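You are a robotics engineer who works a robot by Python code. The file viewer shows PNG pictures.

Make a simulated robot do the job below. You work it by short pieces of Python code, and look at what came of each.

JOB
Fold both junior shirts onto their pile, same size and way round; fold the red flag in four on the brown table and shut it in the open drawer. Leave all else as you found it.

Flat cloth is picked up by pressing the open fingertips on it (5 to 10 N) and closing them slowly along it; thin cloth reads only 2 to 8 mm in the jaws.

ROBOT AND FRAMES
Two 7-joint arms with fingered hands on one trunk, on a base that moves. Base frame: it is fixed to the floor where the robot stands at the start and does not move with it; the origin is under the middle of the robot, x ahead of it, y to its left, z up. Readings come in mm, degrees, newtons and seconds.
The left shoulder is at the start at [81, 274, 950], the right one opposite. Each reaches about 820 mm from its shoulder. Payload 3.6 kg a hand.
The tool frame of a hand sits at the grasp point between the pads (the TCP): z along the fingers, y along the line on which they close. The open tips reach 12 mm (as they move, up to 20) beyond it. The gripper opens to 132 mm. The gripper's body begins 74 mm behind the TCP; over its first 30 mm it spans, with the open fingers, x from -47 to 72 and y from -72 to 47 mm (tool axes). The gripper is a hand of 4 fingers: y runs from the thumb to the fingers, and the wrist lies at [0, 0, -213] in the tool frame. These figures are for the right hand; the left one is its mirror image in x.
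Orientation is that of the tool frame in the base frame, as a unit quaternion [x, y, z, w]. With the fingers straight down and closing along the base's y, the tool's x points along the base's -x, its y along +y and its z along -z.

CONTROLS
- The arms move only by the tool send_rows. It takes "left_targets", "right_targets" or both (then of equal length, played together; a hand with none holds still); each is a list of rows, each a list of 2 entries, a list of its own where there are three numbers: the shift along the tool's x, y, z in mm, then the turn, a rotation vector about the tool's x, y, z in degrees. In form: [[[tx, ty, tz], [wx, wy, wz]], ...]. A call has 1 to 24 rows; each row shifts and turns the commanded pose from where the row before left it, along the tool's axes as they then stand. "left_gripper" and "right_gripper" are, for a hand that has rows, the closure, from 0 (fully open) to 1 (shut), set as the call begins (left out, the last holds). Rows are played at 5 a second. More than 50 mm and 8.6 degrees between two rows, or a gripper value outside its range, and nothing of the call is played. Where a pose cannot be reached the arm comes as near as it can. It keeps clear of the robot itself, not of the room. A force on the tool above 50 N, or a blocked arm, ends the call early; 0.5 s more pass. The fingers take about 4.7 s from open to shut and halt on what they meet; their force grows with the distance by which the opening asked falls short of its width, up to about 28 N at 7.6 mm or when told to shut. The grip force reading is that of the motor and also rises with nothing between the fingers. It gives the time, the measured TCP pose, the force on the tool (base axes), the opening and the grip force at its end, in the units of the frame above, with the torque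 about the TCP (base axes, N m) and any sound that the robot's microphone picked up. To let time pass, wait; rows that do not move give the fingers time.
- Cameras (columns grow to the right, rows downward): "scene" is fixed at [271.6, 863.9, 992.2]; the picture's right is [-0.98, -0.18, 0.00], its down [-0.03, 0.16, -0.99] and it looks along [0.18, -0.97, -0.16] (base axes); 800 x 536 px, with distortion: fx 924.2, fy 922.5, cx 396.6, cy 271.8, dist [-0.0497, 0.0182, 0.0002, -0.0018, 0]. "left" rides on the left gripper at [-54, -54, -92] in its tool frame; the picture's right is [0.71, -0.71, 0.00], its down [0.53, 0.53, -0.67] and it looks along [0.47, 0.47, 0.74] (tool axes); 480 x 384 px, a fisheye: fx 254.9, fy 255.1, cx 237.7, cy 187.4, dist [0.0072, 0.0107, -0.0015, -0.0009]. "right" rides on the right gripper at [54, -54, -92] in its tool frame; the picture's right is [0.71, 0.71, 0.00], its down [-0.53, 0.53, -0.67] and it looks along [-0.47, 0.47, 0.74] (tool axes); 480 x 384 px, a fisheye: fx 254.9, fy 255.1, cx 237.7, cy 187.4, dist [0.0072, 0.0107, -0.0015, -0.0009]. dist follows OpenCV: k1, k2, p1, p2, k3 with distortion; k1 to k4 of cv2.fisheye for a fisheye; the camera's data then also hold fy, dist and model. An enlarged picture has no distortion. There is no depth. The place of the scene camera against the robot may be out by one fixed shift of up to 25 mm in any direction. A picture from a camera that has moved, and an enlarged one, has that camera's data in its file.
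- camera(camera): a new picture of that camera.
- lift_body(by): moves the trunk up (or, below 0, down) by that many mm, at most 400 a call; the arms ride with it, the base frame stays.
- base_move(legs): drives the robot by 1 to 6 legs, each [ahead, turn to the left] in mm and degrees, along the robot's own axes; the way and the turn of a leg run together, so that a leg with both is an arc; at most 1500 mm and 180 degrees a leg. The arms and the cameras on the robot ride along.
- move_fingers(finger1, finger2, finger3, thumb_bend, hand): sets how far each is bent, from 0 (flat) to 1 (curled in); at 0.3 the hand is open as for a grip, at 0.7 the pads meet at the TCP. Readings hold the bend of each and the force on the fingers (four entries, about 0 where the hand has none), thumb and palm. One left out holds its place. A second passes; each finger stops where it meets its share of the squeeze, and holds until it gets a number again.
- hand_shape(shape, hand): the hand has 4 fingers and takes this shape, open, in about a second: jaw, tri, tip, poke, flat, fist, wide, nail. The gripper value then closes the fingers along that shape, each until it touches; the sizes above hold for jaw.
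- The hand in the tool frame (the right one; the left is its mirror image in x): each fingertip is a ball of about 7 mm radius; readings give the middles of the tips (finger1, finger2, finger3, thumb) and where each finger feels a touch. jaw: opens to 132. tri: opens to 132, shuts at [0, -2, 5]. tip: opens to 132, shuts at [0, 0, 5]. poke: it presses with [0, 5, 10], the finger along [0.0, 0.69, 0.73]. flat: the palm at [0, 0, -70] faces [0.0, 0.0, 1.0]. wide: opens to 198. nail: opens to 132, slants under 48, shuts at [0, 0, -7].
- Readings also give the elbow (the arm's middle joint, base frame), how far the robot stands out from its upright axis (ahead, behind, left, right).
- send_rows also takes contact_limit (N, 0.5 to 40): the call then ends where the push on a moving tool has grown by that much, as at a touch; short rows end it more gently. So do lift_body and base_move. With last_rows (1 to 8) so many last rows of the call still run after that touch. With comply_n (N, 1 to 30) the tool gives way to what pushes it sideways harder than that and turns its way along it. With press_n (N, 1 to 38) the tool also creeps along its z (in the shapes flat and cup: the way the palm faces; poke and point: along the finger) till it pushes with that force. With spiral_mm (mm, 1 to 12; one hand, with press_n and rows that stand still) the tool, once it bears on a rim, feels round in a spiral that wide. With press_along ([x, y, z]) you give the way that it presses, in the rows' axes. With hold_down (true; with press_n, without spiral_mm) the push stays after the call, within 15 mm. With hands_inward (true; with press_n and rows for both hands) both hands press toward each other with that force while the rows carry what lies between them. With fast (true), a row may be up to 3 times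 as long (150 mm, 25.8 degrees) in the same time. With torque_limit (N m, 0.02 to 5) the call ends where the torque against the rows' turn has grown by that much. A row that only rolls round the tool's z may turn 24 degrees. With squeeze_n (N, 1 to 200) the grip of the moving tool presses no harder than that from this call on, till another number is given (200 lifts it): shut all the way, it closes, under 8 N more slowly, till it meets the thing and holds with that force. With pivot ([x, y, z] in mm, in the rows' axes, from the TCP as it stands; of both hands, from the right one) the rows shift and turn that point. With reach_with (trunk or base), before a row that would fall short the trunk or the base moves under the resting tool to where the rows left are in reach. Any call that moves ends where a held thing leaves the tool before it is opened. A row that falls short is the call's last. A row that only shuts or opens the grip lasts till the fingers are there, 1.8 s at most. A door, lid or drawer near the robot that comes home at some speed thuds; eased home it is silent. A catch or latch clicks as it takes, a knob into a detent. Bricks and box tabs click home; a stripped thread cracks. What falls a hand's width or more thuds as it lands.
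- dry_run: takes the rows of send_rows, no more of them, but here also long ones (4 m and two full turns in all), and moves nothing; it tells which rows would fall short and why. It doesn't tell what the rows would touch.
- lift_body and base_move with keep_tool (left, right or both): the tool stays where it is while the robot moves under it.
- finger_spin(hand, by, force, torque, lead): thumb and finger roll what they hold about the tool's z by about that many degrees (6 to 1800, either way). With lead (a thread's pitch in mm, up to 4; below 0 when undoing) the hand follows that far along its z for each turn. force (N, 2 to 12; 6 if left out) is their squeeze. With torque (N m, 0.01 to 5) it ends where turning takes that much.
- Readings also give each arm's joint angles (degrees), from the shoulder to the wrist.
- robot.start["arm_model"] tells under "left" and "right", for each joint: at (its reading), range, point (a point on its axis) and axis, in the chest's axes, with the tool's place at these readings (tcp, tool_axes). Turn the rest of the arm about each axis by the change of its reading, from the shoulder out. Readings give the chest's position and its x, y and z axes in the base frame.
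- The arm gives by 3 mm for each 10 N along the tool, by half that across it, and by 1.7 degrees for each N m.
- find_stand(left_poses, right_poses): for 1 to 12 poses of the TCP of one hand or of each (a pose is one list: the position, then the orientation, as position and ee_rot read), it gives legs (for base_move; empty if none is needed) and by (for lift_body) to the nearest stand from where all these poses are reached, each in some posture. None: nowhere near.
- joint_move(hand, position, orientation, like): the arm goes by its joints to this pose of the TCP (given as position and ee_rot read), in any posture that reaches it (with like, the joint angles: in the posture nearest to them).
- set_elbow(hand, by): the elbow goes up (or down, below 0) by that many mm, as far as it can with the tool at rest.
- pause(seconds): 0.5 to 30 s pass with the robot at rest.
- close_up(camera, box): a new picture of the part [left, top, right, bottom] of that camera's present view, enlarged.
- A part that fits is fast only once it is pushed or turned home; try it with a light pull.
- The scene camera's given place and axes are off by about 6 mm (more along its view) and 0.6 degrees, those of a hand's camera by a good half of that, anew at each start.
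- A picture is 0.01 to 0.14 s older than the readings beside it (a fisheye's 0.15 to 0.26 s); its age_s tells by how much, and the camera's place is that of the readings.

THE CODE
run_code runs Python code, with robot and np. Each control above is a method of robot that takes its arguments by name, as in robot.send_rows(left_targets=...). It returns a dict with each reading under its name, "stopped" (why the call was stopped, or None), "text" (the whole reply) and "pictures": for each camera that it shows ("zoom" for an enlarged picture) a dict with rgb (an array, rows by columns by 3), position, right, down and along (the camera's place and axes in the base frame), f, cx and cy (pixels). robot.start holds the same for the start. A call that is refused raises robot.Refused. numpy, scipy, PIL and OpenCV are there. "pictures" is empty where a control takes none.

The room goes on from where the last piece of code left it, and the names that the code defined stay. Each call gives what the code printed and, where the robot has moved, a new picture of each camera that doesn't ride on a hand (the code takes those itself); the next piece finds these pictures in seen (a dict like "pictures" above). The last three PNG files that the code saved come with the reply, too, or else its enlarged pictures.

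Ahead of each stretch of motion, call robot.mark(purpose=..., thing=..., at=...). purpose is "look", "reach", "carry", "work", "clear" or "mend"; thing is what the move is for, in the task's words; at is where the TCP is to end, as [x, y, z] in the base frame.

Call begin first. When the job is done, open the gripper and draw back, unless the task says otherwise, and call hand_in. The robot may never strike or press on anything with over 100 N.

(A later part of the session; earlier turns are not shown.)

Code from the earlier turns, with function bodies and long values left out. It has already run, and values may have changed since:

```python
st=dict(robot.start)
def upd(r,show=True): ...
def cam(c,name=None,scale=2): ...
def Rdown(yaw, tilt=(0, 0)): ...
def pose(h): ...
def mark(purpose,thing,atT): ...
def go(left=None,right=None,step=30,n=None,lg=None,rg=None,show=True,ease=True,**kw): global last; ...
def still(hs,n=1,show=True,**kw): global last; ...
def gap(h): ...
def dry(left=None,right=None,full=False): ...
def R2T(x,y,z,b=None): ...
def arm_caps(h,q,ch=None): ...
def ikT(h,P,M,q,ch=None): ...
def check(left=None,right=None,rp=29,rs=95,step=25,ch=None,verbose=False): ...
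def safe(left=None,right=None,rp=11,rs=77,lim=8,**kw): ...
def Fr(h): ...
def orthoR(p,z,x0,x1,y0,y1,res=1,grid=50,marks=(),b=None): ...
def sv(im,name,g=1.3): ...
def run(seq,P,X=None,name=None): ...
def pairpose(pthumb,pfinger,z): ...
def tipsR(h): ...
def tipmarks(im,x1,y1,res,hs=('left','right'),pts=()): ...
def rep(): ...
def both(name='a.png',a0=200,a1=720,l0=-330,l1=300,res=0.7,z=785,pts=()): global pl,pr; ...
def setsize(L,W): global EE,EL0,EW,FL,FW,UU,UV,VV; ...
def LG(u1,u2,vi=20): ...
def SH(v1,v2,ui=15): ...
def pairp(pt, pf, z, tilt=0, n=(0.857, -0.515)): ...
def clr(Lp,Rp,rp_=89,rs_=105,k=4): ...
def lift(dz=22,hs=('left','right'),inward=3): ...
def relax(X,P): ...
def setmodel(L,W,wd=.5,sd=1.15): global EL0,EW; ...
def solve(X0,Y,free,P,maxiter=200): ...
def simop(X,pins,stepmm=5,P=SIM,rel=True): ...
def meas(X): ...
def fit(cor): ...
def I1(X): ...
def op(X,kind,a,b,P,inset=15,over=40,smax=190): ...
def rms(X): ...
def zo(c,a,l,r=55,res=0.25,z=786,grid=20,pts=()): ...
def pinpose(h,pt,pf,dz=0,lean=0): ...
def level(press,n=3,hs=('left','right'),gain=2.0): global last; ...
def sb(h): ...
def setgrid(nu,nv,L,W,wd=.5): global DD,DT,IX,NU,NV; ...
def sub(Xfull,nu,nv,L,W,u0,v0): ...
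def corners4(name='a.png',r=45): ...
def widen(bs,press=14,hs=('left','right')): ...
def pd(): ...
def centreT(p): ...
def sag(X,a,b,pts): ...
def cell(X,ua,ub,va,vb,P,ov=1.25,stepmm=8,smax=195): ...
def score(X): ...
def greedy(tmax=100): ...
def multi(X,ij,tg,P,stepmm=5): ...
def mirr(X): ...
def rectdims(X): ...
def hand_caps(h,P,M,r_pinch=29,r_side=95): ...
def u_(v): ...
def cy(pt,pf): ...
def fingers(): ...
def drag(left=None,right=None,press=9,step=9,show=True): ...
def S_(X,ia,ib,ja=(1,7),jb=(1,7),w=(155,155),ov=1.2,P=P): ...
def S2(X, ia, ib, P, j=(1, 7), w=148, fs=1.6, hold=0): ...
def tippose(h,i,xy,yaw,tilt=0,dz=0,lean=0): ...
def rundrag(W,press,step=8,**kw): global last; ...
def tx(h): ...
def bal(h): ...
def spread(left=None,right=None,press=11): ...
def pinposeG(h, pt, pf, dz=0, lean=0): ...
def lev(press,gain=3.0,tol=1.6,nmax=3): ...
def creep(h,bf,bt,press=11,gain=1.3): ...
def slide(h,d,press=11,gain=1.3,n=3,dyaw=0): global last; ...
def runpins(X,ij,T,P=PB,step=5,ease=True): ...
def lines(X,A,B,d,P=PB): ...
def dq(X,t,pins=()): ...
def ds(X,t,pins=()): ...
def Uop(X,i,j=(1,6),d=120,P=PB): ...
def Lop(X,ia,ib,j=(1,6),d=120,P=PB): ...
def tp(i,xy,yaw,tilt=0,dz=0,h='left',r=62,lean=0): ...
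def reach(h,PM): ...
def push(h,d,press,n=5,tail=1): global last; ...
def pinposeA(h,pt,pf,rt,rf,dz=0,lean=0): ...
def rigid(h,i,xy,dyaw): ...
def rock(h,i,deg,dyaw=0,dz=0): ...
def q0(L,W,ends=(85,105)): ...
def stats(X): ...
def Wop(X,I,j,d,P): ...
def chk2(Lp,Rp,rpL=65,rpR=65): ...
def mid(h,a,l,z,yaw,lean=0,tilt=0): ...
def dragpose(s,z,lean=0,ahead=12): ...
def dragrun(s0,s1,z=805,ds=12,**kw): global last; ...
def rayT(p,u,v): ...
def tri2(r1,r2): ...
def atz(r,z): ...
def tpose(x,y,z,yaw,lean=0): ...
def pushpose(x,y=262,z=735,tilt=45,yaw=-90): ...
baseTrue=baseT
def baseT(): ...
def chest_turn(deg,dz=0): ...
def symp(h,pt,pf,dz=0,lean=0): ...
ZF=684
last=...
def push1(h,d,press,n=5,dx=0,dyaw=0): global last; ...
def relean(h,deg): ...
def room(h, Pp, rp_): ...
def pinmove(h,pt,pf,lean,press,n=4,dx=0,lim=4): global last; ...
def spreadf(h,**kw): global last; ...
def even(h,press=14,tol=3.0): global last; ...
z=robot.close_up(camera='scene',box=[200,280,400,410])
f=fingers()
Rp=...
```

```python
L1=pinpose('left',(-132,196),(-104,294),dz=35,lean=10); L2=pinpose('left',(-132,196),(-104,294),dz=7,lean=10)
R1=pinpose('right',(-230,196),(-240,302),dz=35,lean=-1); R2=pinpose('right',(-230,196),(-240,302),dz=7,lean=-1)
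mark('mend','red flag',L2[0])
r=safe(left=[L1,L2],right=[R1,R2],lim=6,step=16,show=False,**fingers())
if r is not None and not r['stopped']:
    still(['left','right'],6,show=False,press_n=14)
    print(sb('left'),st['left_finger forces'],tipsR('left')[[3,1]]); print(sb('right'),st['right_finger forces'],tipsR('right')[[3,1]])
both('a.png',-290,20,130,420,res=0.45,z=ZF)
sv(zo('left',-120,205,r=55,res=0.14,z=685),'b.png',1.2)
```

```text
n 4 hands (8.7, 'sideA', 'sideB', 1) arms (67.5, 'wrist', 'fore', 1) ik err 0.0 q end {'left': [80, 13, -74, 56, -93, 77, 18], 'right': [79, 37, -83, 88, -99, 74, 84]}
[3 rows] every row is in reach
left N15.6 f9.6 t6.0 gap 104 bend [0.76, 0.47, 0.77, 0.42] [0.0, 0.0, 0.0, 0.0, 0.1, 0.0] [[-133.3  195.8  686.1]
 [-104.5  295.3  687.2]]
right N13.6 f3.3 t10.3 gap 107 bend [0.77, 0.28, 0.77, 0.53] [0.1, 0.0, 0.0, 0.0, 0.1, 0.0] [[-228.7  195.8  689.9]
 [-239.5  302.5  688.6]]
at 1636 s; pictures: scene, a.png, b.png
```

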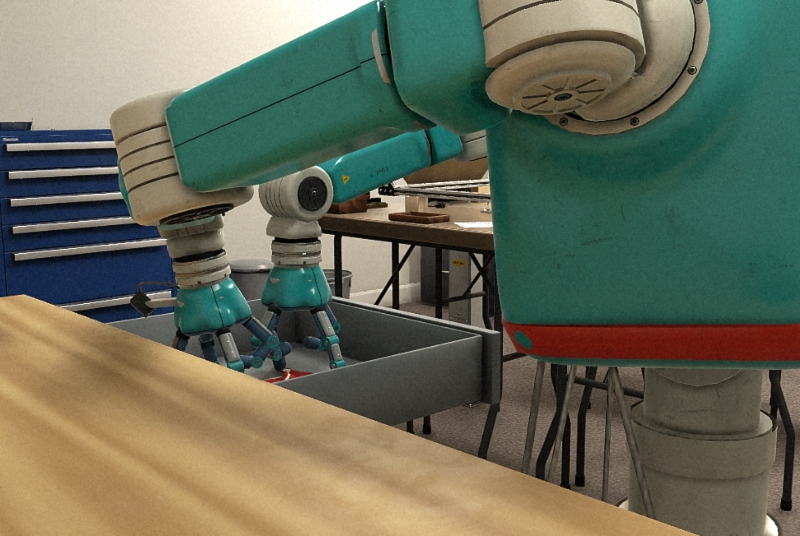

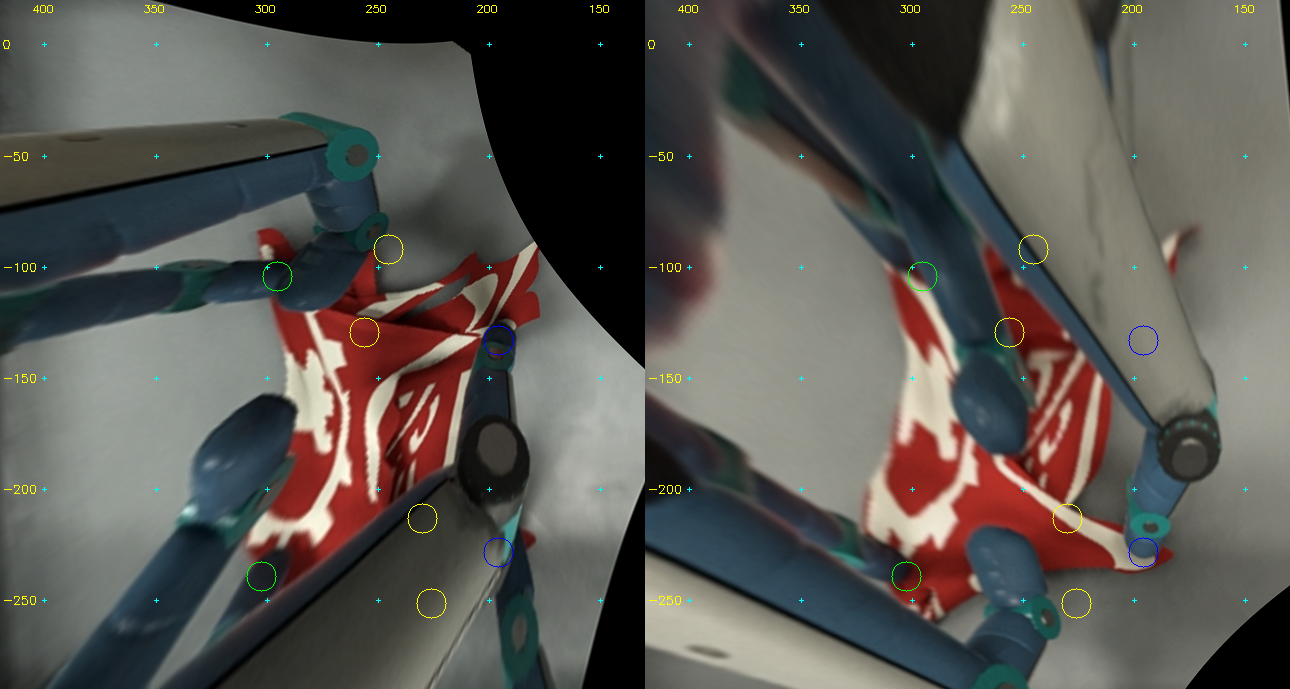

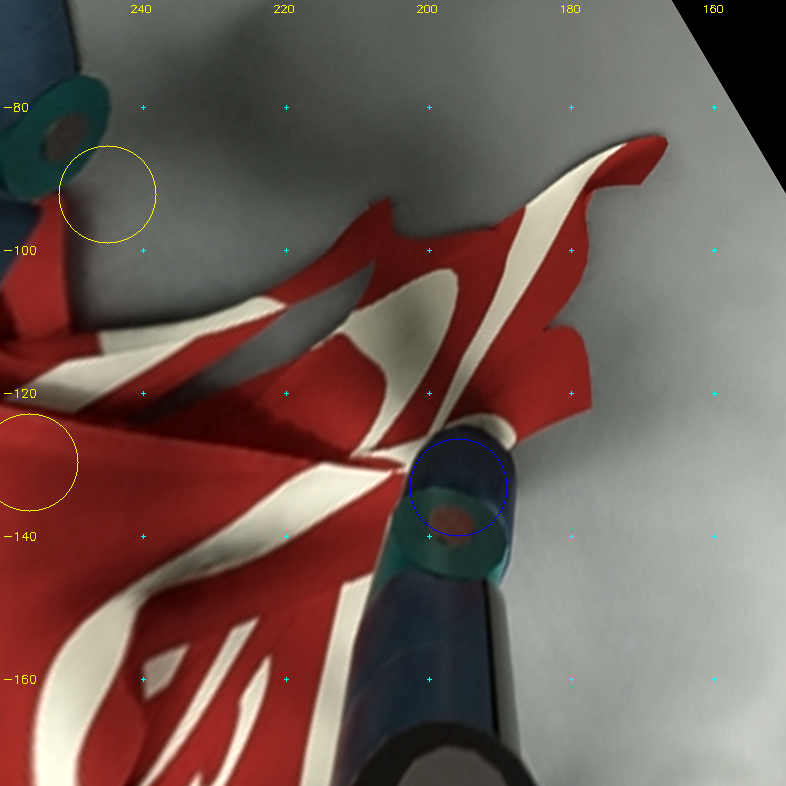

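```python
even('right',15,4)
pinmove('left',(-104,189),(-97,293),6,16,n=6,dx=-0.4,lim=3)
both('a.png',-290,20,130,420,res=0.45,z=ZF)
sv(zo('left',-115,205,r=55,res=0.14,z=685),'b.png',1.2)
```

```text
even None right N14.0 f5.8 t8.2 gap 108 bend [0.77, 0.26, 0.77, 0.54]
None gaps 7.7 (np.float64(15.6), 'cam', 'table') left N16.3 f9.4 t6.9 gap 104 bend [0.76, 0.47, 0.77, 0.42] [[-108.6, 190.3, 685.8], [-100.7, 293.6, 686.8]] [-3.1  2.6 16.3] [ 0.6 -1.  12.5] [0.0, 0.0, 0.1, 0.0, 0.1, 0.0]
at 1639 s; pictures: scene, a.png, b.png
```

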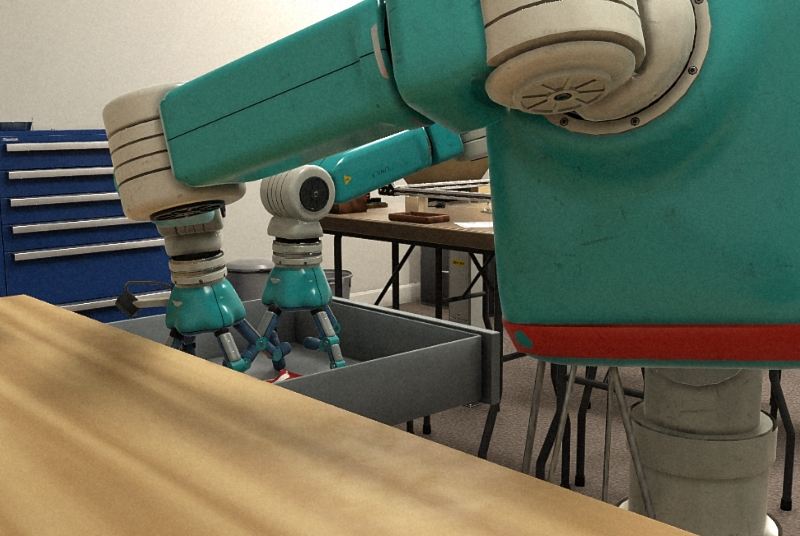

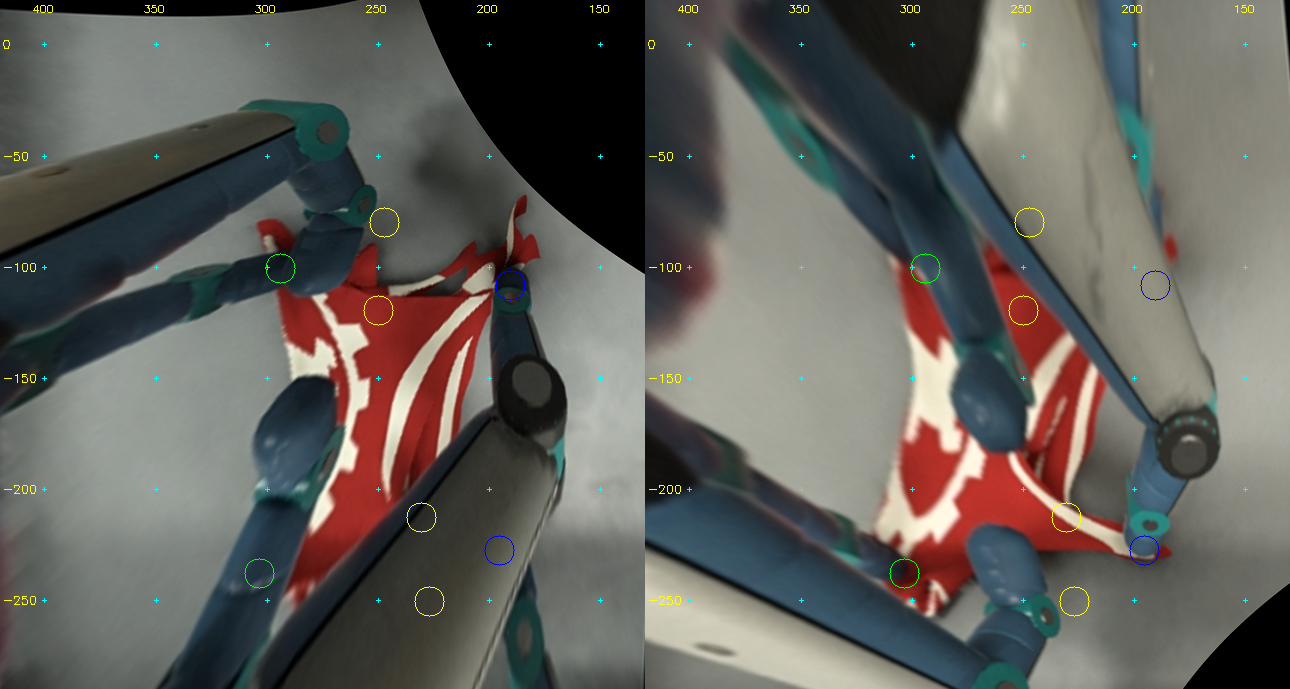

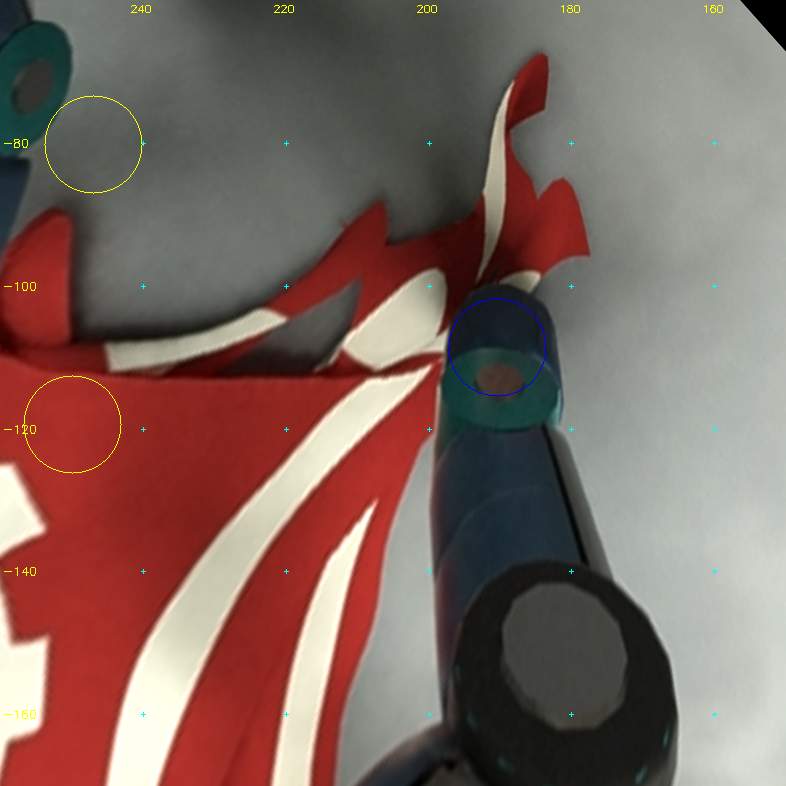

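```python
pinmove('left',(-93,189),(-95,293),2,16,n=3,dx=-0.3,lim=3)
if not last['stopped']:
    mark('clear','red flag',pose('right')[0]+[0,0,85])
    still(['left','right'],2,show=False,press_n=6)
    for k in range(4):
        if min(pose(h)[0][2] for h in('left','right'))>770: break
        go(left=[(np.r_[pose('left')[0][:2],782],pose('left')[1])],right=[(np.r_[pose('right')[0][:2],782],pose('right')[1])],step=14,show=False); print(last['stopped'])
both('a.png',-290,20,130,420,res=0.45,z=ZF)
sv(zo('left',-165,240,r=110,res=0.26,z=685),'b.png',1.3)
```

```text
None gaps 6.8 (np.float64(12.4), 'cam', 'table') left N16.1 f6.1 t10.0 gap 101 bend [0.76, 0.47, 0.77, 0.42] [[-93.9, 189.6, 685.0], [-95.8, 290.5, 687.4]] [-4.7  2.2 16.1] [ 1.7 -0.6 12.7] [0.1, 0.1, 0.1, 0.1, 0.0, 0.0]
stopped in row 3 (right hand): the held thing left the tool; the commanded pose is now the measured one
None
at 1643 s; pictures: scene, a.png, b.png
```

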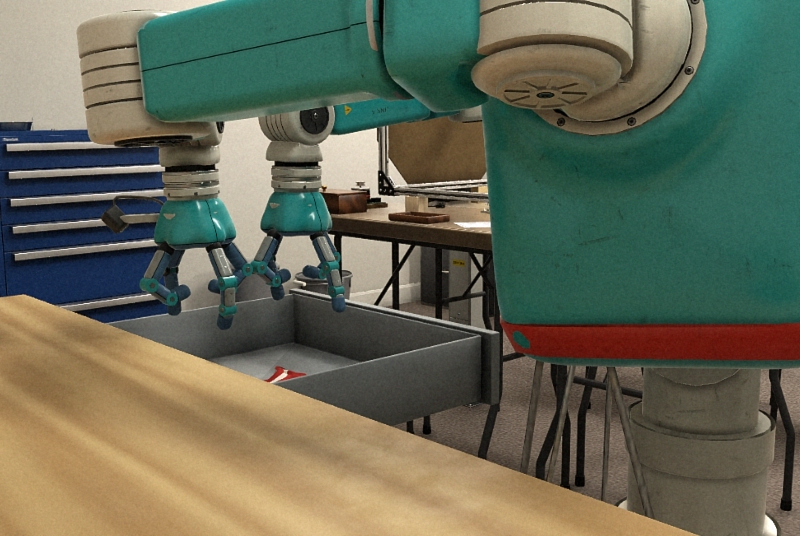

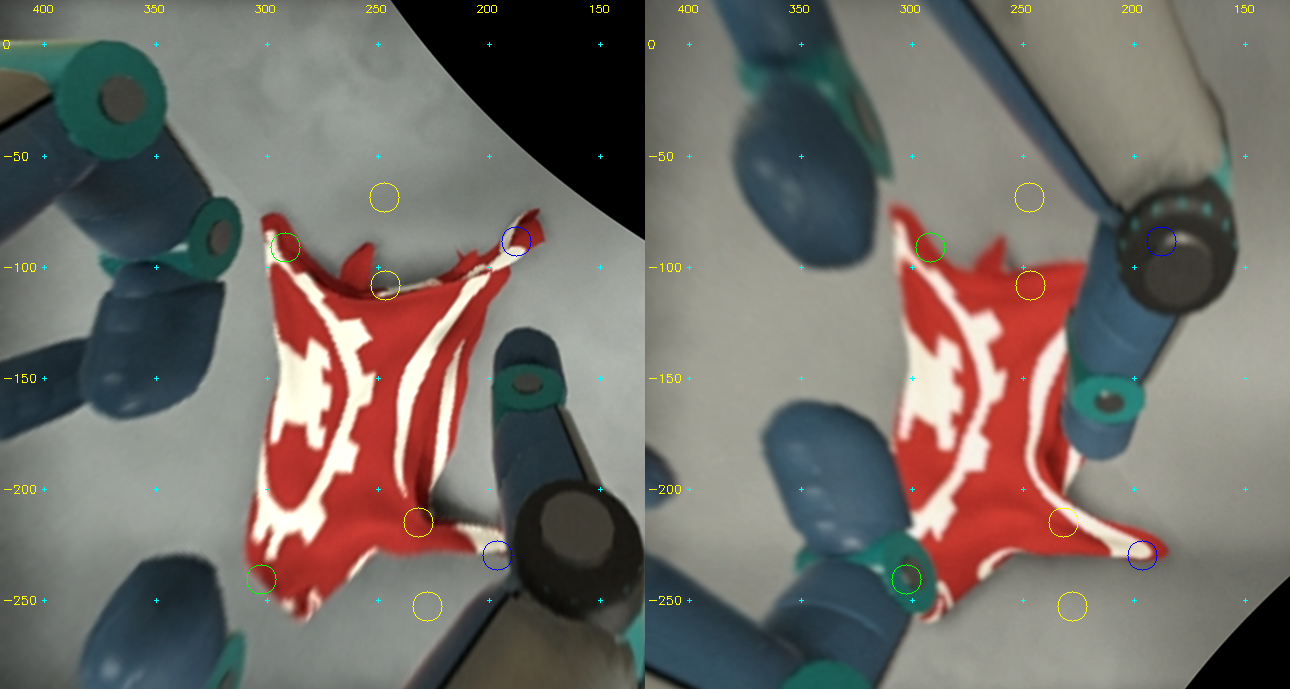

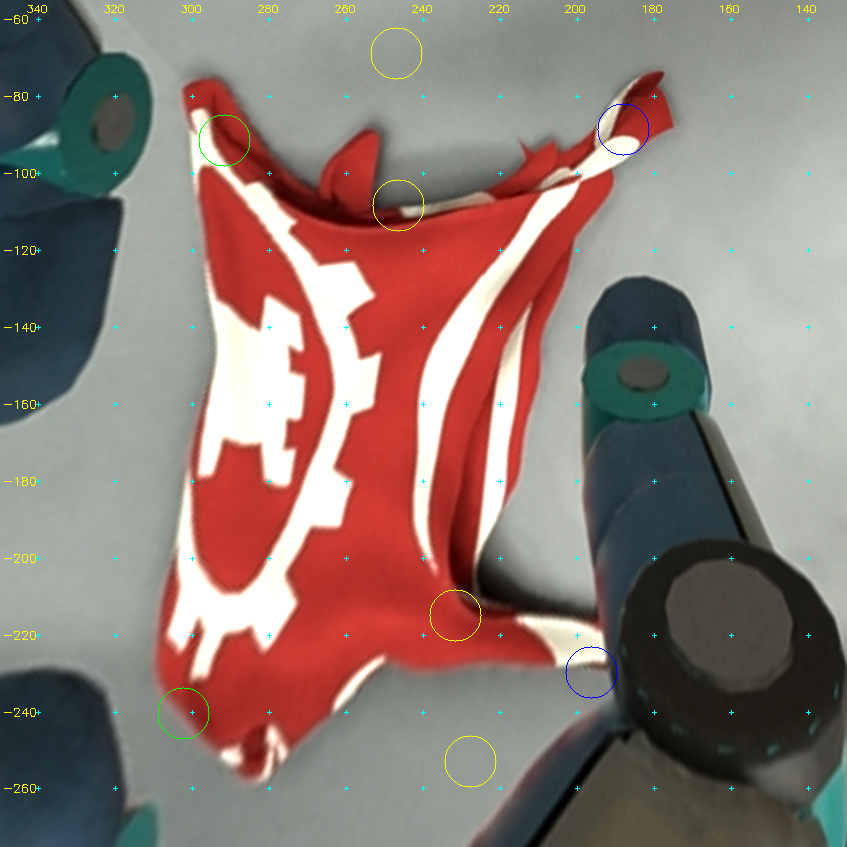

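```python
def pushp(x,y=262,z=712,t=60,yaw=90): return (np.array([x,y,z],float),Rdown(yaw,(t,0)))
Lp=(R2T(400,270,900,baseTrue()),Rdown(90)); print(Lp[0])
Lm=(np.array([-70,290,850.]),Rdown(90))
Rw=[pushp(-300,245,815,5,95),pushp(-420,262,812,30,90)]
check(left=[Lm,Lp],right=Rw,**fingers()); dry(left=[Lm,Lp],right=Rw)
for t in (45,60,70):
    q=np.array(st['right_joint angles']); o=[]
    for P,M in Rw+[pushp(-450,z=750,t=(t+30)/2)]+[pushp(x,t=t) for x in(-420,-320,-220,-120,-10)]:
        q,e,_=ikT('right',P,M,q); o.append(round(e,1)); el=arm_caps('right',q)[0][2]
        if P[0] in(-420,-10): print('  ',t,P,q.round(),'elbow',el.round())
    print(t,o)
```

```text
[101.91 456.43 900.  ]
n 14 hands (28.7, 'sideA', 'sideB', 0) arms (84.0, 'wrist', 'fore', 0) ik err 0.0 q end {'left': [82, 74, -62, 120, -80, 93, 43], 'right': [60, 94, -68, 129, -79, 44, 65]}
[8 rows] every row is in reach
   45 [-420.  262.  812.] [ 65.  94. -74. 129. -79.  43.  65.] elbow [-776.  373. 1092.]
   45 [-420.  262.  712.] [ 43.  87. -72. 118. -62.  21.  30.] elbow [-782.  375. 1025.]
   45 [-10. 262. 712.] [  68.   18.  -70.   72. -111.   38.   85.] elbow [-443.  304.  911.]
45 [np.float64(0.0), np.float64(0.0), np.float64(0.0), np.float64(0.0), np.float64(0.1), np.float64(0.0), np.float64(0.0), np.float64(0.0)]
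   60 [-420.  262.  812.] [ 65.  94. -74. 129. -79.  43.  65.] elbow [-776.  373. 1092.]
   60 [-420.  262.  712.] [ 16.  80. -46. 110. -36.  28.  -4.] elbow [-802.  415.  964.]
   60 [-10. 262. 712.] [  60.   20.  -67.   74. -108.   23.   75.] elbow [-473.  316.  874.]
60 [np.float64(0.0), np.float64(0.0), np.float64(0.1), np.float64(0.0), np.float64(0.1), np.float64(0.2), np.float64(0.0), np.float64(0.0)]
   70 [-420.  262.  812.] [ 65.  94. -74. 129. -79.  43.  65.] elbow [-776.  373. 1092.]
   70 [-420.  262.  712.] [  7.  71. -35. 104. -29.  36. -15.] elbow [-802.  443.  919.]
   70 [-10. 262. 712.] [ 64.  23. -80.  72. -36.   3.  11.] elbow [-476.  305.  891.]
70 [np.float64(0.0), np.float64(0.0), np.float64(0.1), np.float64(0.0), np.float64(0.0), np.float64(0.0), np.float64(0.0), np.float64(0.0)]
at 1643 s; pictures: scene
```

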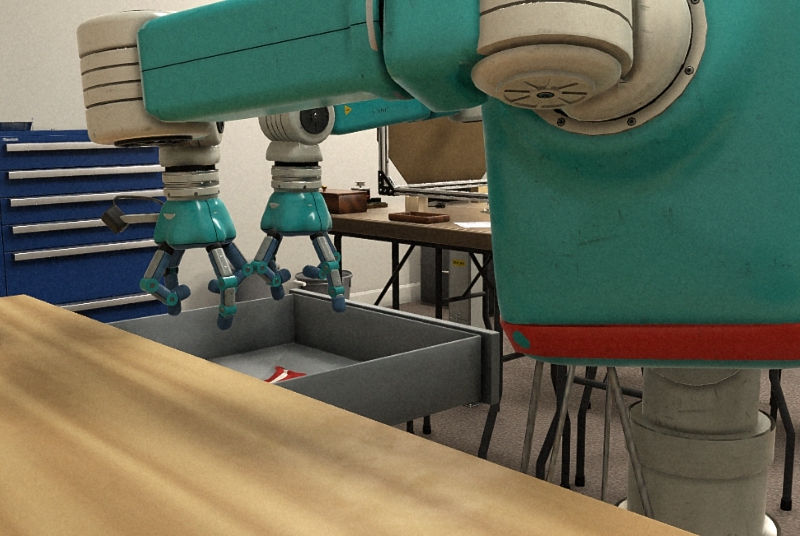

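```python
mark('reach','drawer',[-420,262,712])
Lp=(np.array([70,500,900.]),Rdown(100))
Rw=[pushp(-300,245,815,5,95),pushp(-435,262,800,32,90)]
r=safe(left=[Lm,Lp],right=Rw,lim=12,**fingers())
pr=cam('right'); sv(pr['rgb'],'b.png',2)
```

```text
n 12 hands (33.3, 'sideA', 'sideB', 0) arms (88.7, 'wrist', 'fore', 0) ik err 0.0 q end {'left': [82, 77, -61, 132, -77, 91, 62], 'right': [57, 96, -69, 128, -76, 40, 58]}
[9 rows] every row is in reach
t=1646.2 stop=None baseT=[0. 0. 0.] chestz=1034.3
 left: T=[ 69.6 500.5 900.3] z_ax=[-0.  0. -1.] y_ax=[-0.17  0.98  0.  ] F=[0.2 1.  1.1] open=53.9 ff=0.0 q=[81, 77, -59, 132, -77, 92, 62]
 right: T=[-435.   262.8  799.6] z_ax=[ 0.53 -0.   -0.85] y_ax=[ 0.  1. -0.] F=[-0.9  0.9  0.5] open=35.1 ff=0.1 q=[54, 96, -66, 128, -76, 40, 59]
  >> stops so far: 2, the hardest at 73 N
at 1646 s; pictures: scene, b.png
```

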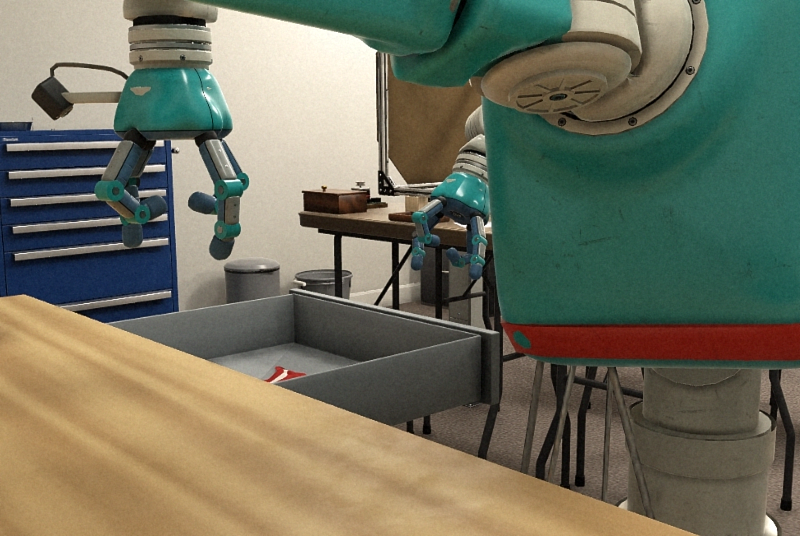

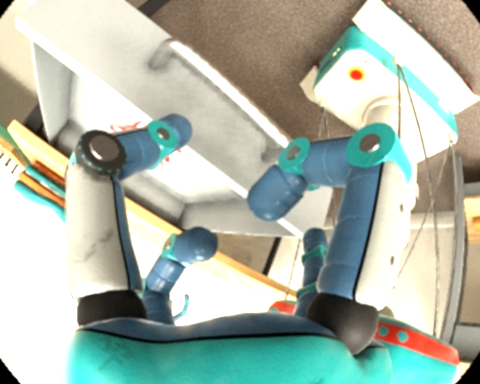

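```python
z=robot.close_up(camera='right',box=[10,0,350,260]); pq=z['pictures']['zoom']; sv(pq['rgb'],'z2.png',2.0); print(pq['rgb'].shape, rayT(pq,240,240)[0])
z=robot.close_up(camera='scene',box=[270,270,530,430]); pz=z['pictures']['zoom']; sv(pz['rgb'],'z.png',1.2)
```

```text
(480, 480, 3) [-529.82  209.59  848.9 ]
at 1646 s; pictures: z2.png, z.png
```

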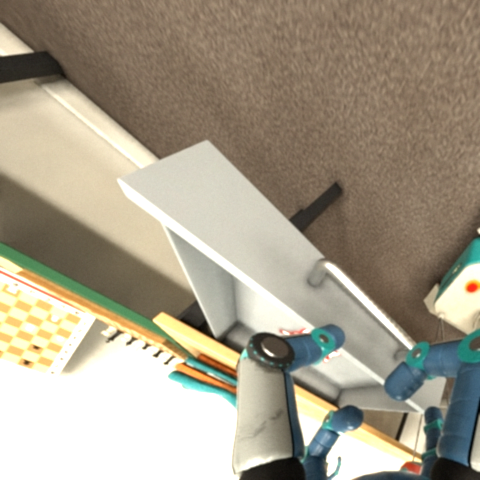

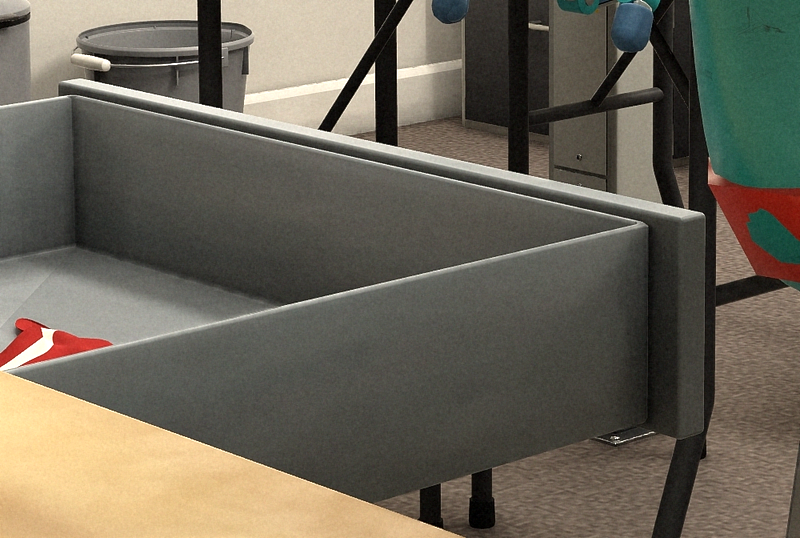

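```python
print('far top outer',tri2(rayT(pz,80,79),rayT(pq,122,179)))
def atx(r,x): return (r[0]+r[1]*(x-r[0][0])/r[1][0]).round(1)
def aty(r,y): return (r[0]+r[1]*(y-r[0][1])/r[1][1]).round(1)
for x in (-345,-352,-360):
    print(x,'top',atx(rayT(pq,122,179),x),'bottom',atx(rayT(pq,208,141),x),'post1',atx(rayT(pq,315,281),x),'post2',atx(rayT(pq,399,357),x),'near top',atx(rayT(pz,706,212),x),'near bottom',atx(rayT(pz,704,432),x))
for z_ in (708,714,720): print(z_,'bar',atz(rayT(pq,329,265),z_),atz(rayT(pq,410,345),z_))
```

```text
far top outer (array([-340.6,   69.6,  756.6]), np.float64(7.1))
-345 top [-345.    73.5  755.2] bottom [-345.    73.8  677.5] post1 [-345.   196.8  711.5] post2 [-345.   339.4  712.4] near top [-345.   446.5  760.7] near bottom [-345.   447.5  677.9]
-352 top [-352.    78.7  758.8] bottom [-352.   79.  684.] post1 [-352.   197.3  716.7] post2 [-352.   334.4  717.6] near top [-352.   440.3  758.5] near bottom [-352.   441.3  675. ]
-360 top [-360.    84.6  762.8] bottom [-360.    84.9  691.4] post1 [-360.   197.8  722.6] post2 [-360.   328.8  723.5] near top [-360.   433.3  756.1] near bottom [-360.   434.3  671.7]
708 bar [-374.7  199.6  708. ] [-374.7  327.6  708. ]
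714 bar [-381.3  200.   714. ] [-381.3  322.6  714. ]
720 bar [-387.9  200.5  720. ] [-387.9  317.5  720. ]
at 1646 s; pictures: none, as the robot has not moved
```

```python
upd(robot.hand_shape(shape='fist',hand='right'),False); print(st['right_fingertips'])
W=[pushp(-442,262,752,48),pushp(-415,262,714,60)]
r=dry(right=W+[pushp(-200,z=714),pushp(0,z=714)])
if r['text'].startswith('every'):
    go(right=W,step=22,show=False); print(last['stopped'],Fr('right'))
    mark('work','drawer',[-20,262,714])
    go(right=[pushp(-365,262,714,60)],step=6,ease=False,contact_limit=15)
    pr=cam('right'); sv(pr['rgb'],'b.png',2)
```

```text
[[3.0, -0.6, -2.5], [0.7, 7.7, 2.4], [-2.3, -0.4, -1.1], [0.3, 6.8, -11.7]]
[16 rows] every row is in reach
None [-1.4  0.9  0.8]
t=1652.1 stop=None baseT=[0. 0. 0.] chestz=1033.3
 left: T=[ 69.7 500.3 900.1] z_ax=[-0.  0. -1.] y_ax=[-0.17  0.98  0.  ] F=[0.3 0.9 1.1] open=53.9 ff=0.1 q=[82, 77, -59, 132, -77, 92, 62]
 right: T=[-364.8  262.5  714.9] z_ax=[ 0.87  0.01 -0.5 ] y_ax=[-0.    1.    0.01] F=[-1.1  0.9  0.8] open=0.0 ff=0.0 q=[34, 78, -63, 113, -36, 18, 1]
  >> stops so far: 2, the hardest at 73 N
at 1652 s; pictures: scene, b.png
```

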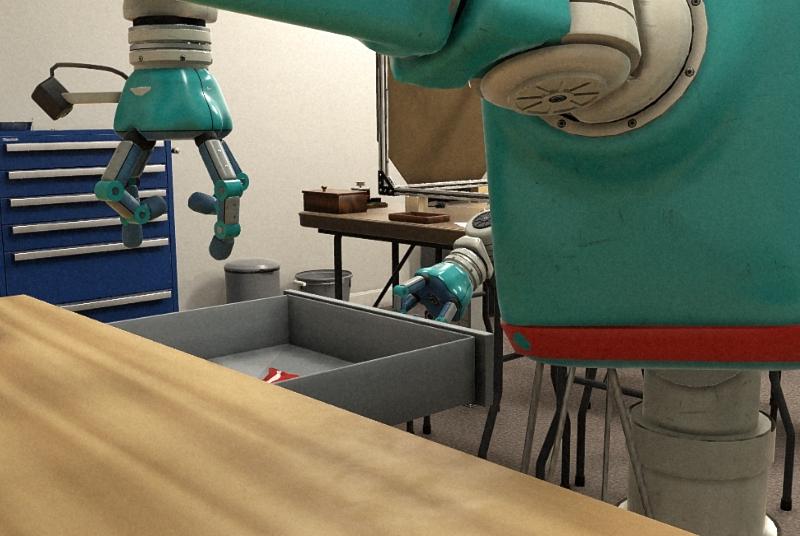

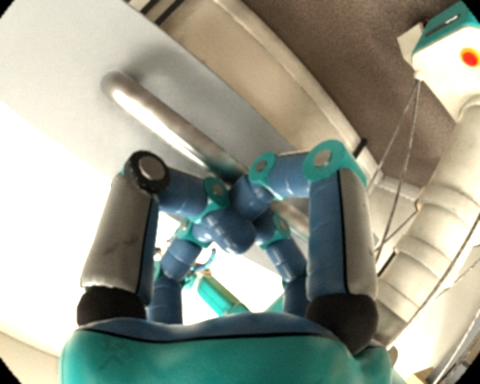

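```python
c=check(right=[pushp(-5,262,713,62)],rp={'left':60,'right':8},rs={'left':-1,'right':8})
go(right=[pushp(-75,262,713,62)],step=15)
pr=cam('right'); sv(pr['rgb'],'b.png',2); print([l for l in last['text'].split('\n') if 'sound' in l or 'hear' in l])
```

```text
n 15 hands (218.6, 'thumb', 'sideB', 14) arms (280.5, 'sideA', 'fore', 14) ik err 0.0 q end {'left': [82, 77, -59, 132, -77, 92, 62], 'right': [78, 23, -96, 73, -30, -1, 22]}
t=1656.6 stop=None baseT=[0. 0. 0.] chestz=1033.4
 left: T=[ 69.6 500.1 900.2] z_ax=[-0.  0. -1.] y_ax=[-0.17  0.98  0.  ] F=[-0.1  0.9  1. ] open=53.9 ff=0.1 q=[82, 77, -59, 132, -77, 92, 62]
 right: T=[-76.4 260.1 714. ] z_ax=[ 0.88 -0.   -0.47] y_ax=[ 0.  1. -0.] F=[-2.6  1.   1.3] open=0.0 ff=0.1 q=[75, 35, -97, 88, -31, -5, 20]
  >> stops so far: 2, the hardest at 73 N
[]
at 1657 s; pictures: scene, b.png
```

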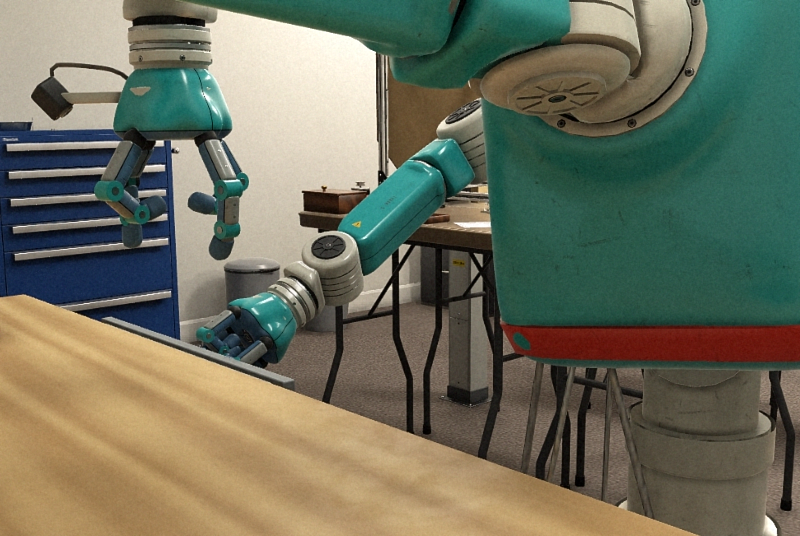

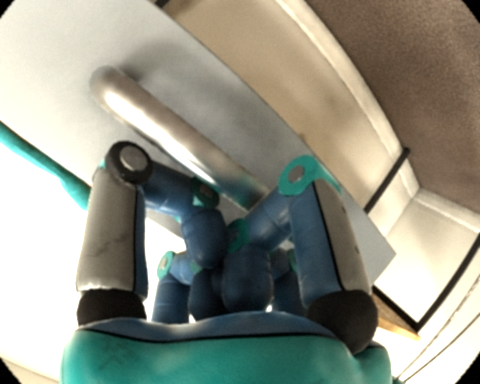

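```python
print(st['right_fingertips'],st['right_bend'])
W=[pushp(-45,262,712,76),pushp(30,262,711,80)]
r=dry(right=W)
if r['text'].startswith('every'):
    go(right=W,step=6,ease=False,contact_limit=10)
    print(last['text'][:400]); print(st['right_finger forces'],[ (k,v) for k,v in last.items() if 'touch' in k or 'sound' in k])
    pr=cam('right'); pl=cam('left'); sv(np.hstack([pl['rgb'],pr['rgb']]),'b.png',1.7)
    z=robot.close_up(camera='scene',box=[80,260,380,440]); sv(z['pictures']['zoom']['rgb'],'z.png',1.2)
```

```text
[[9.7, 0.4, -57.6], [0.0, 2.4, -52.0], [-9.5, -0.2, -57.9], [0.5, -9.8, -42.4]] [1.0, 1.0, 1.0, 1.0]
[4 rows] every row is in reach
t=1659.5 stop=stopped in row 12 (right hand): the force on the tool changed by as much as was asked; the commanded pose now lies on the row's line, as far along as the tool got baseT=[0. 0. 0.] chestz=1033.3
 left: T=[ 69.7 500.2 900.2] z_ax=[-0.  0. -1.] y_ax=[-0.17  0.98  0.  ] F=[0.2 1.  1. ] open=53.9 ff=0.0 q=[82, 77, -59, 132, -77, 92, 62]
 right: T=[-51.  259.5 717.2] z_ax=[ 0.96 -0.   -0.28] y_ax=[ 0.  1. -0.] F=[-0.8  0.8  3.7] open=0.0 ff=0.0 q=[56, 29, -73, 80, -42, 5, 10]
  >> stops so far: 2, the hardest at 73 N
  >> stopped in row 12 (right hand): the force on the tool changed by as much as was asked; the commanded pose now lies on the row's line, as far along as the tool got
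time_s: 1659.5
left_position: [550.0, 213.2, 900.2]
left_ee_rot: [-0.519, 0.854, 0.0, -0.001]
left_force: [-0.7, 0.8, 1.0]
left_ft_torque: [-0.14, -0.11, 0.02]
left_opening: 53.9
left_finger_force: 0.0
left_shape: fingers
left_bend: [0.76, 0.47, 0.77, 0.42]
left_finger forces: [0.0, 0.0, 0.1, 0.0, 0.0, 0.0]
left_fingertips: [[-20.5, 0.6, -26.7], [0.1, 45.2, 4.2], [19.0, 0.8, -26.1], [-0.5, -58.6, 
[0.0, 0.1, 0.1, 0.0, 2.9, 0.1] [('right_touch', [None, None, None, [6.4, -18.1, -24.2]])]
at 1660 s; pictures: scene, b.png, z.png
```

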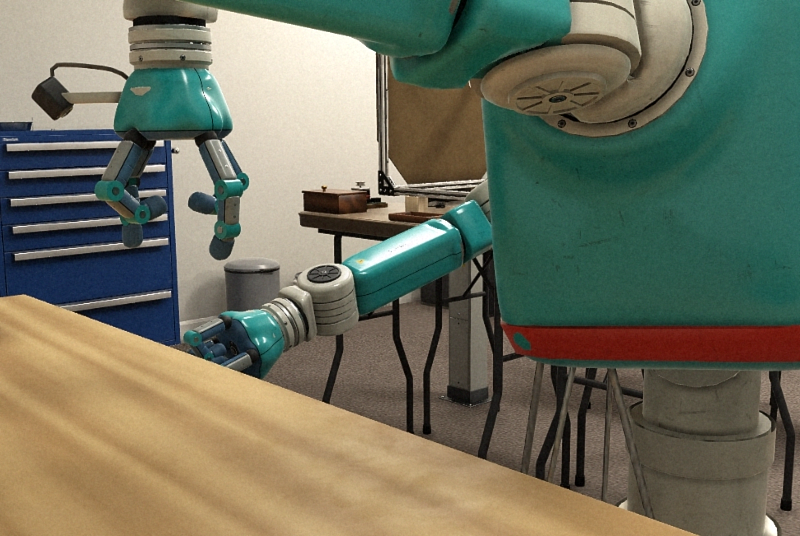

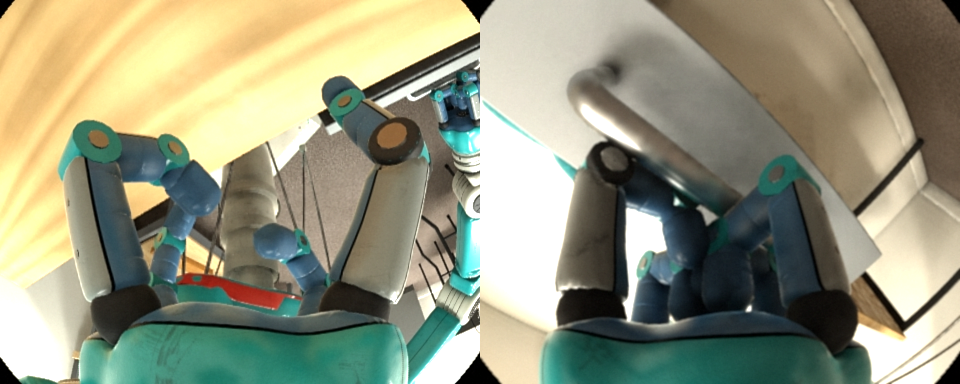

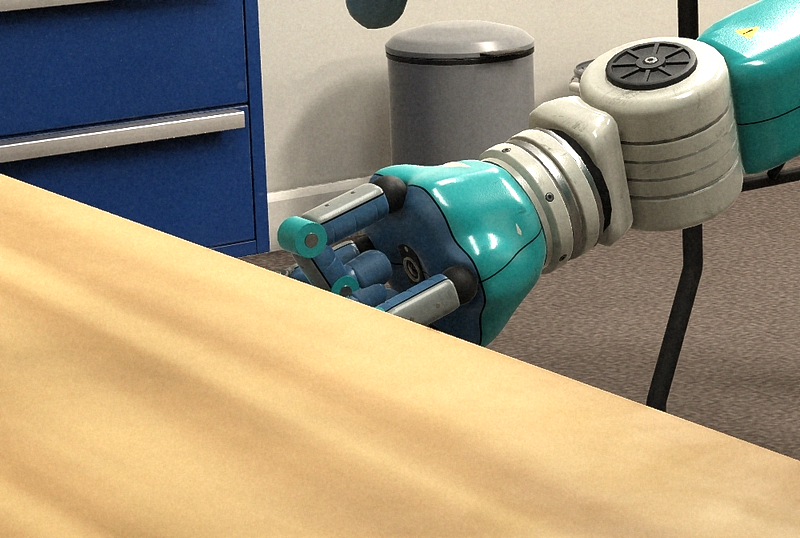

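```python
z=robot.close_up(camera='left',box=[300,20,480,160]); pq=z['pictures']['zoom']; sv(pq['rgb'],'z2.png',2.0)
print(rayT(pq,240,240)[0])
sv(orthoR(pq,758,-150,60,130,480,res=0.4,grid=20),'a.png',1.2)
```

```text
[133.56 456.72 991.7 ]
at 1660 s; pictures: z2.png, a.png
```

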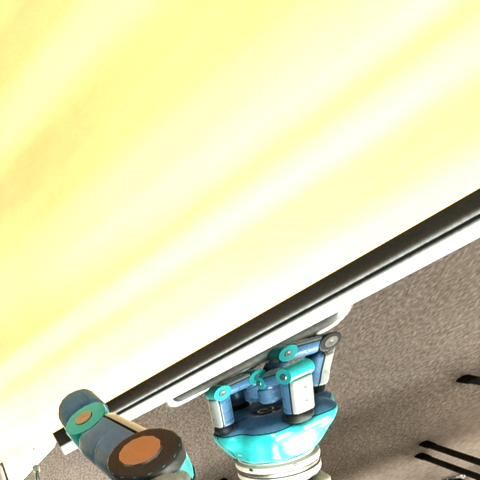

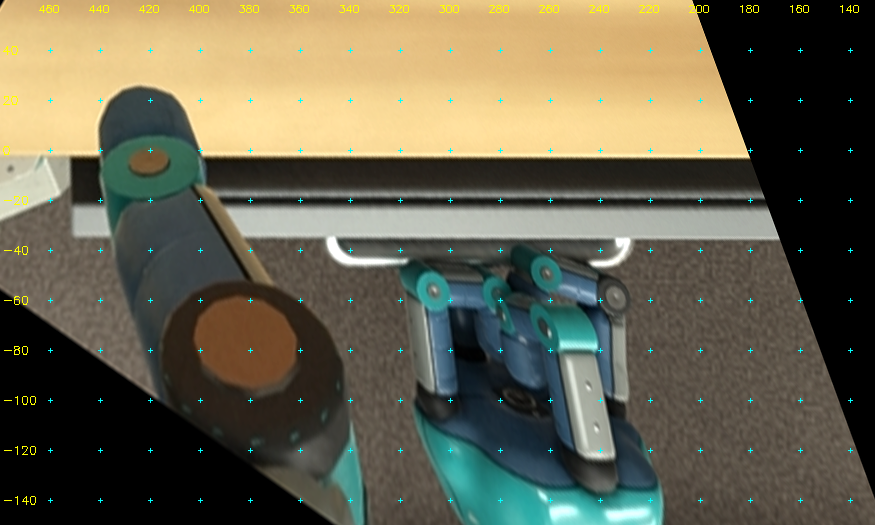

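```python
P,M=pose('right')
go(right=[(P+[68,0,0],M)],step=5,ease=False,contact_limit=12)
print(st['right_finger forces'],[ (k,v) for k,v in last.items() if 'touch' in k or 'sound' in k],[l for l in last['text'].split('\n') if 'sound' in l or 'hear' in l or 'click' in l or 'thud' in l])
z=robot.close_up(camera='left',box=[300,20,480,160]); pq=z['pictures']['zoom']
sv(orthoR(pq,758,-150,60,130,480,res=0.4,grid=20),'a.png',1.2)
pr=cam('right'); sv(pr['rgb'],'b.png',2)
```

```text
t=1662.7 stop=stopped in row 14 (right hand): the force on the tool changed by as much as was asked; the commanded pose now lies on the row's line, as far along as the tool got baseT=[0. 0. 0.] chestz=1033.4
 left: T=[ 69.4 500.3 900.3] z_ax=[-0.  0. -1.] y_ax=[-0.17  0.98  0.  ] F=[0.2 1.  1.3] open=53.9 ff=0.0 q=[82, 77, -59, 132, -77, 92, 62]
 right: T=[  3.3 259.6 717.3] z_ax=[ 0.96 -0.   -0.28] y_ax=[ 0.  1. -0.] F=[-5.1  1.   3.4] open=0.0 ff=0.0 q=[60, 20, -72, 68, -42, 7, 10]
  >> heard: thud
  >> stops so far: 2, the hardest at 73 N
  >> stopped in row 14 (right hand): the force on the tool changed by as much as was asked; the commanded pose now lies on the row's line, as far along as the tool got
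[3.9, 0.4, 0.0, 0.0, 2.0, 0.0] [('right_touch', [[13.1, 1.2, -31.7], [7.1, 33.9, -28.7], None, [5.7, -18.2, -25.2]])] ['heard: thud']
at 1663 s; pictures: scene, a.png, b.png
```

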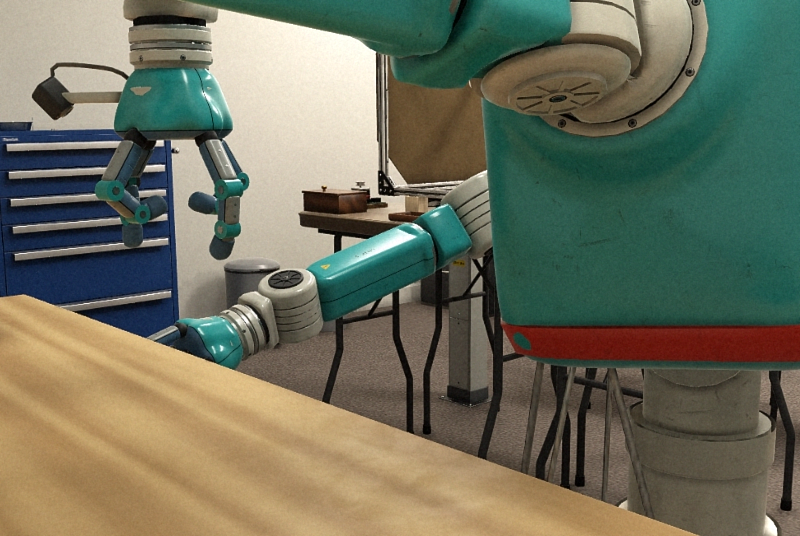

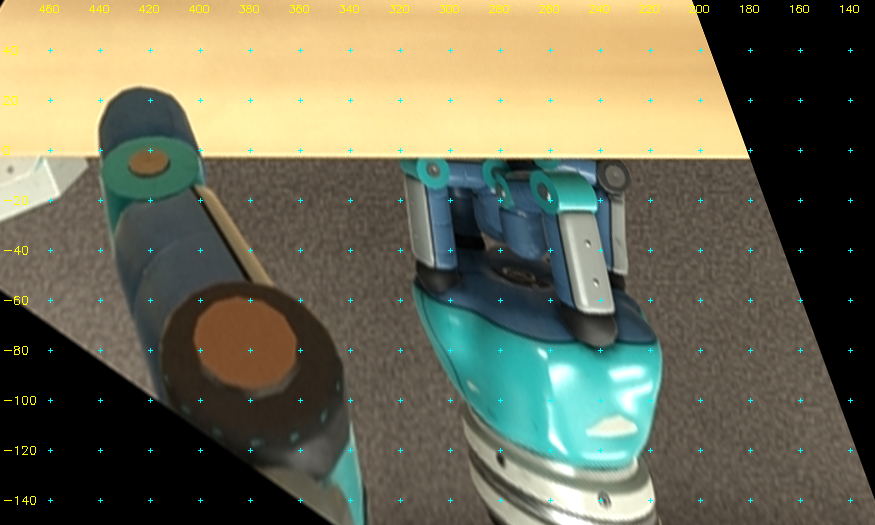

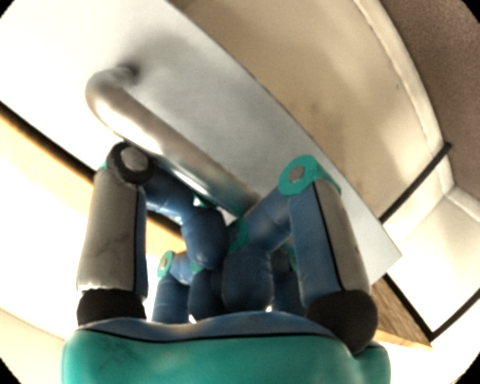

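```python
P,M=pose('right')
mark('clear','drawer',[-150,262,810])
go(right=[(P+[-40,0,1],M),(np.array([-130,262,775.]),Rdown(90,(55,0)))],step=14)
upd(robot.hand_shape(shape='jaw',hand='right'),False); upd(robot.hand_shape(shape='jaw',hand='left'),False)
pr=cam('right'); pl=cam('left'); sv(np.hstack([pl['rgb'],pr['rgb']]),'b.png',1.7)
```

```text
t=1665.4 stop=None baseT=[0. 0. 0.] chestz=1033.3
 left: T=[ 69.6 500.  900.1] z_ax=[-0.  0. -1.] y_ax=[-0.17  0.98  0.  ] F=[0.3 0.9 1. ] open=53.9 ff=0.1 q=[82, 77, -59, 132, -77, 92, 62]
 right: T=[-129.8  261.8  773.5] z_ax=[ 0.82 -0.   -0.57] y_ax=[ 0.  1. -0.] F=[-1.2  0.9  0.9] open=0.0 ff=0.1 q=[94, 46, -111, 105, -20, -8, 23]
  >> stops so far: 2, the hardest at 73 N
at 1667 s; pictures: scene, b.png
```

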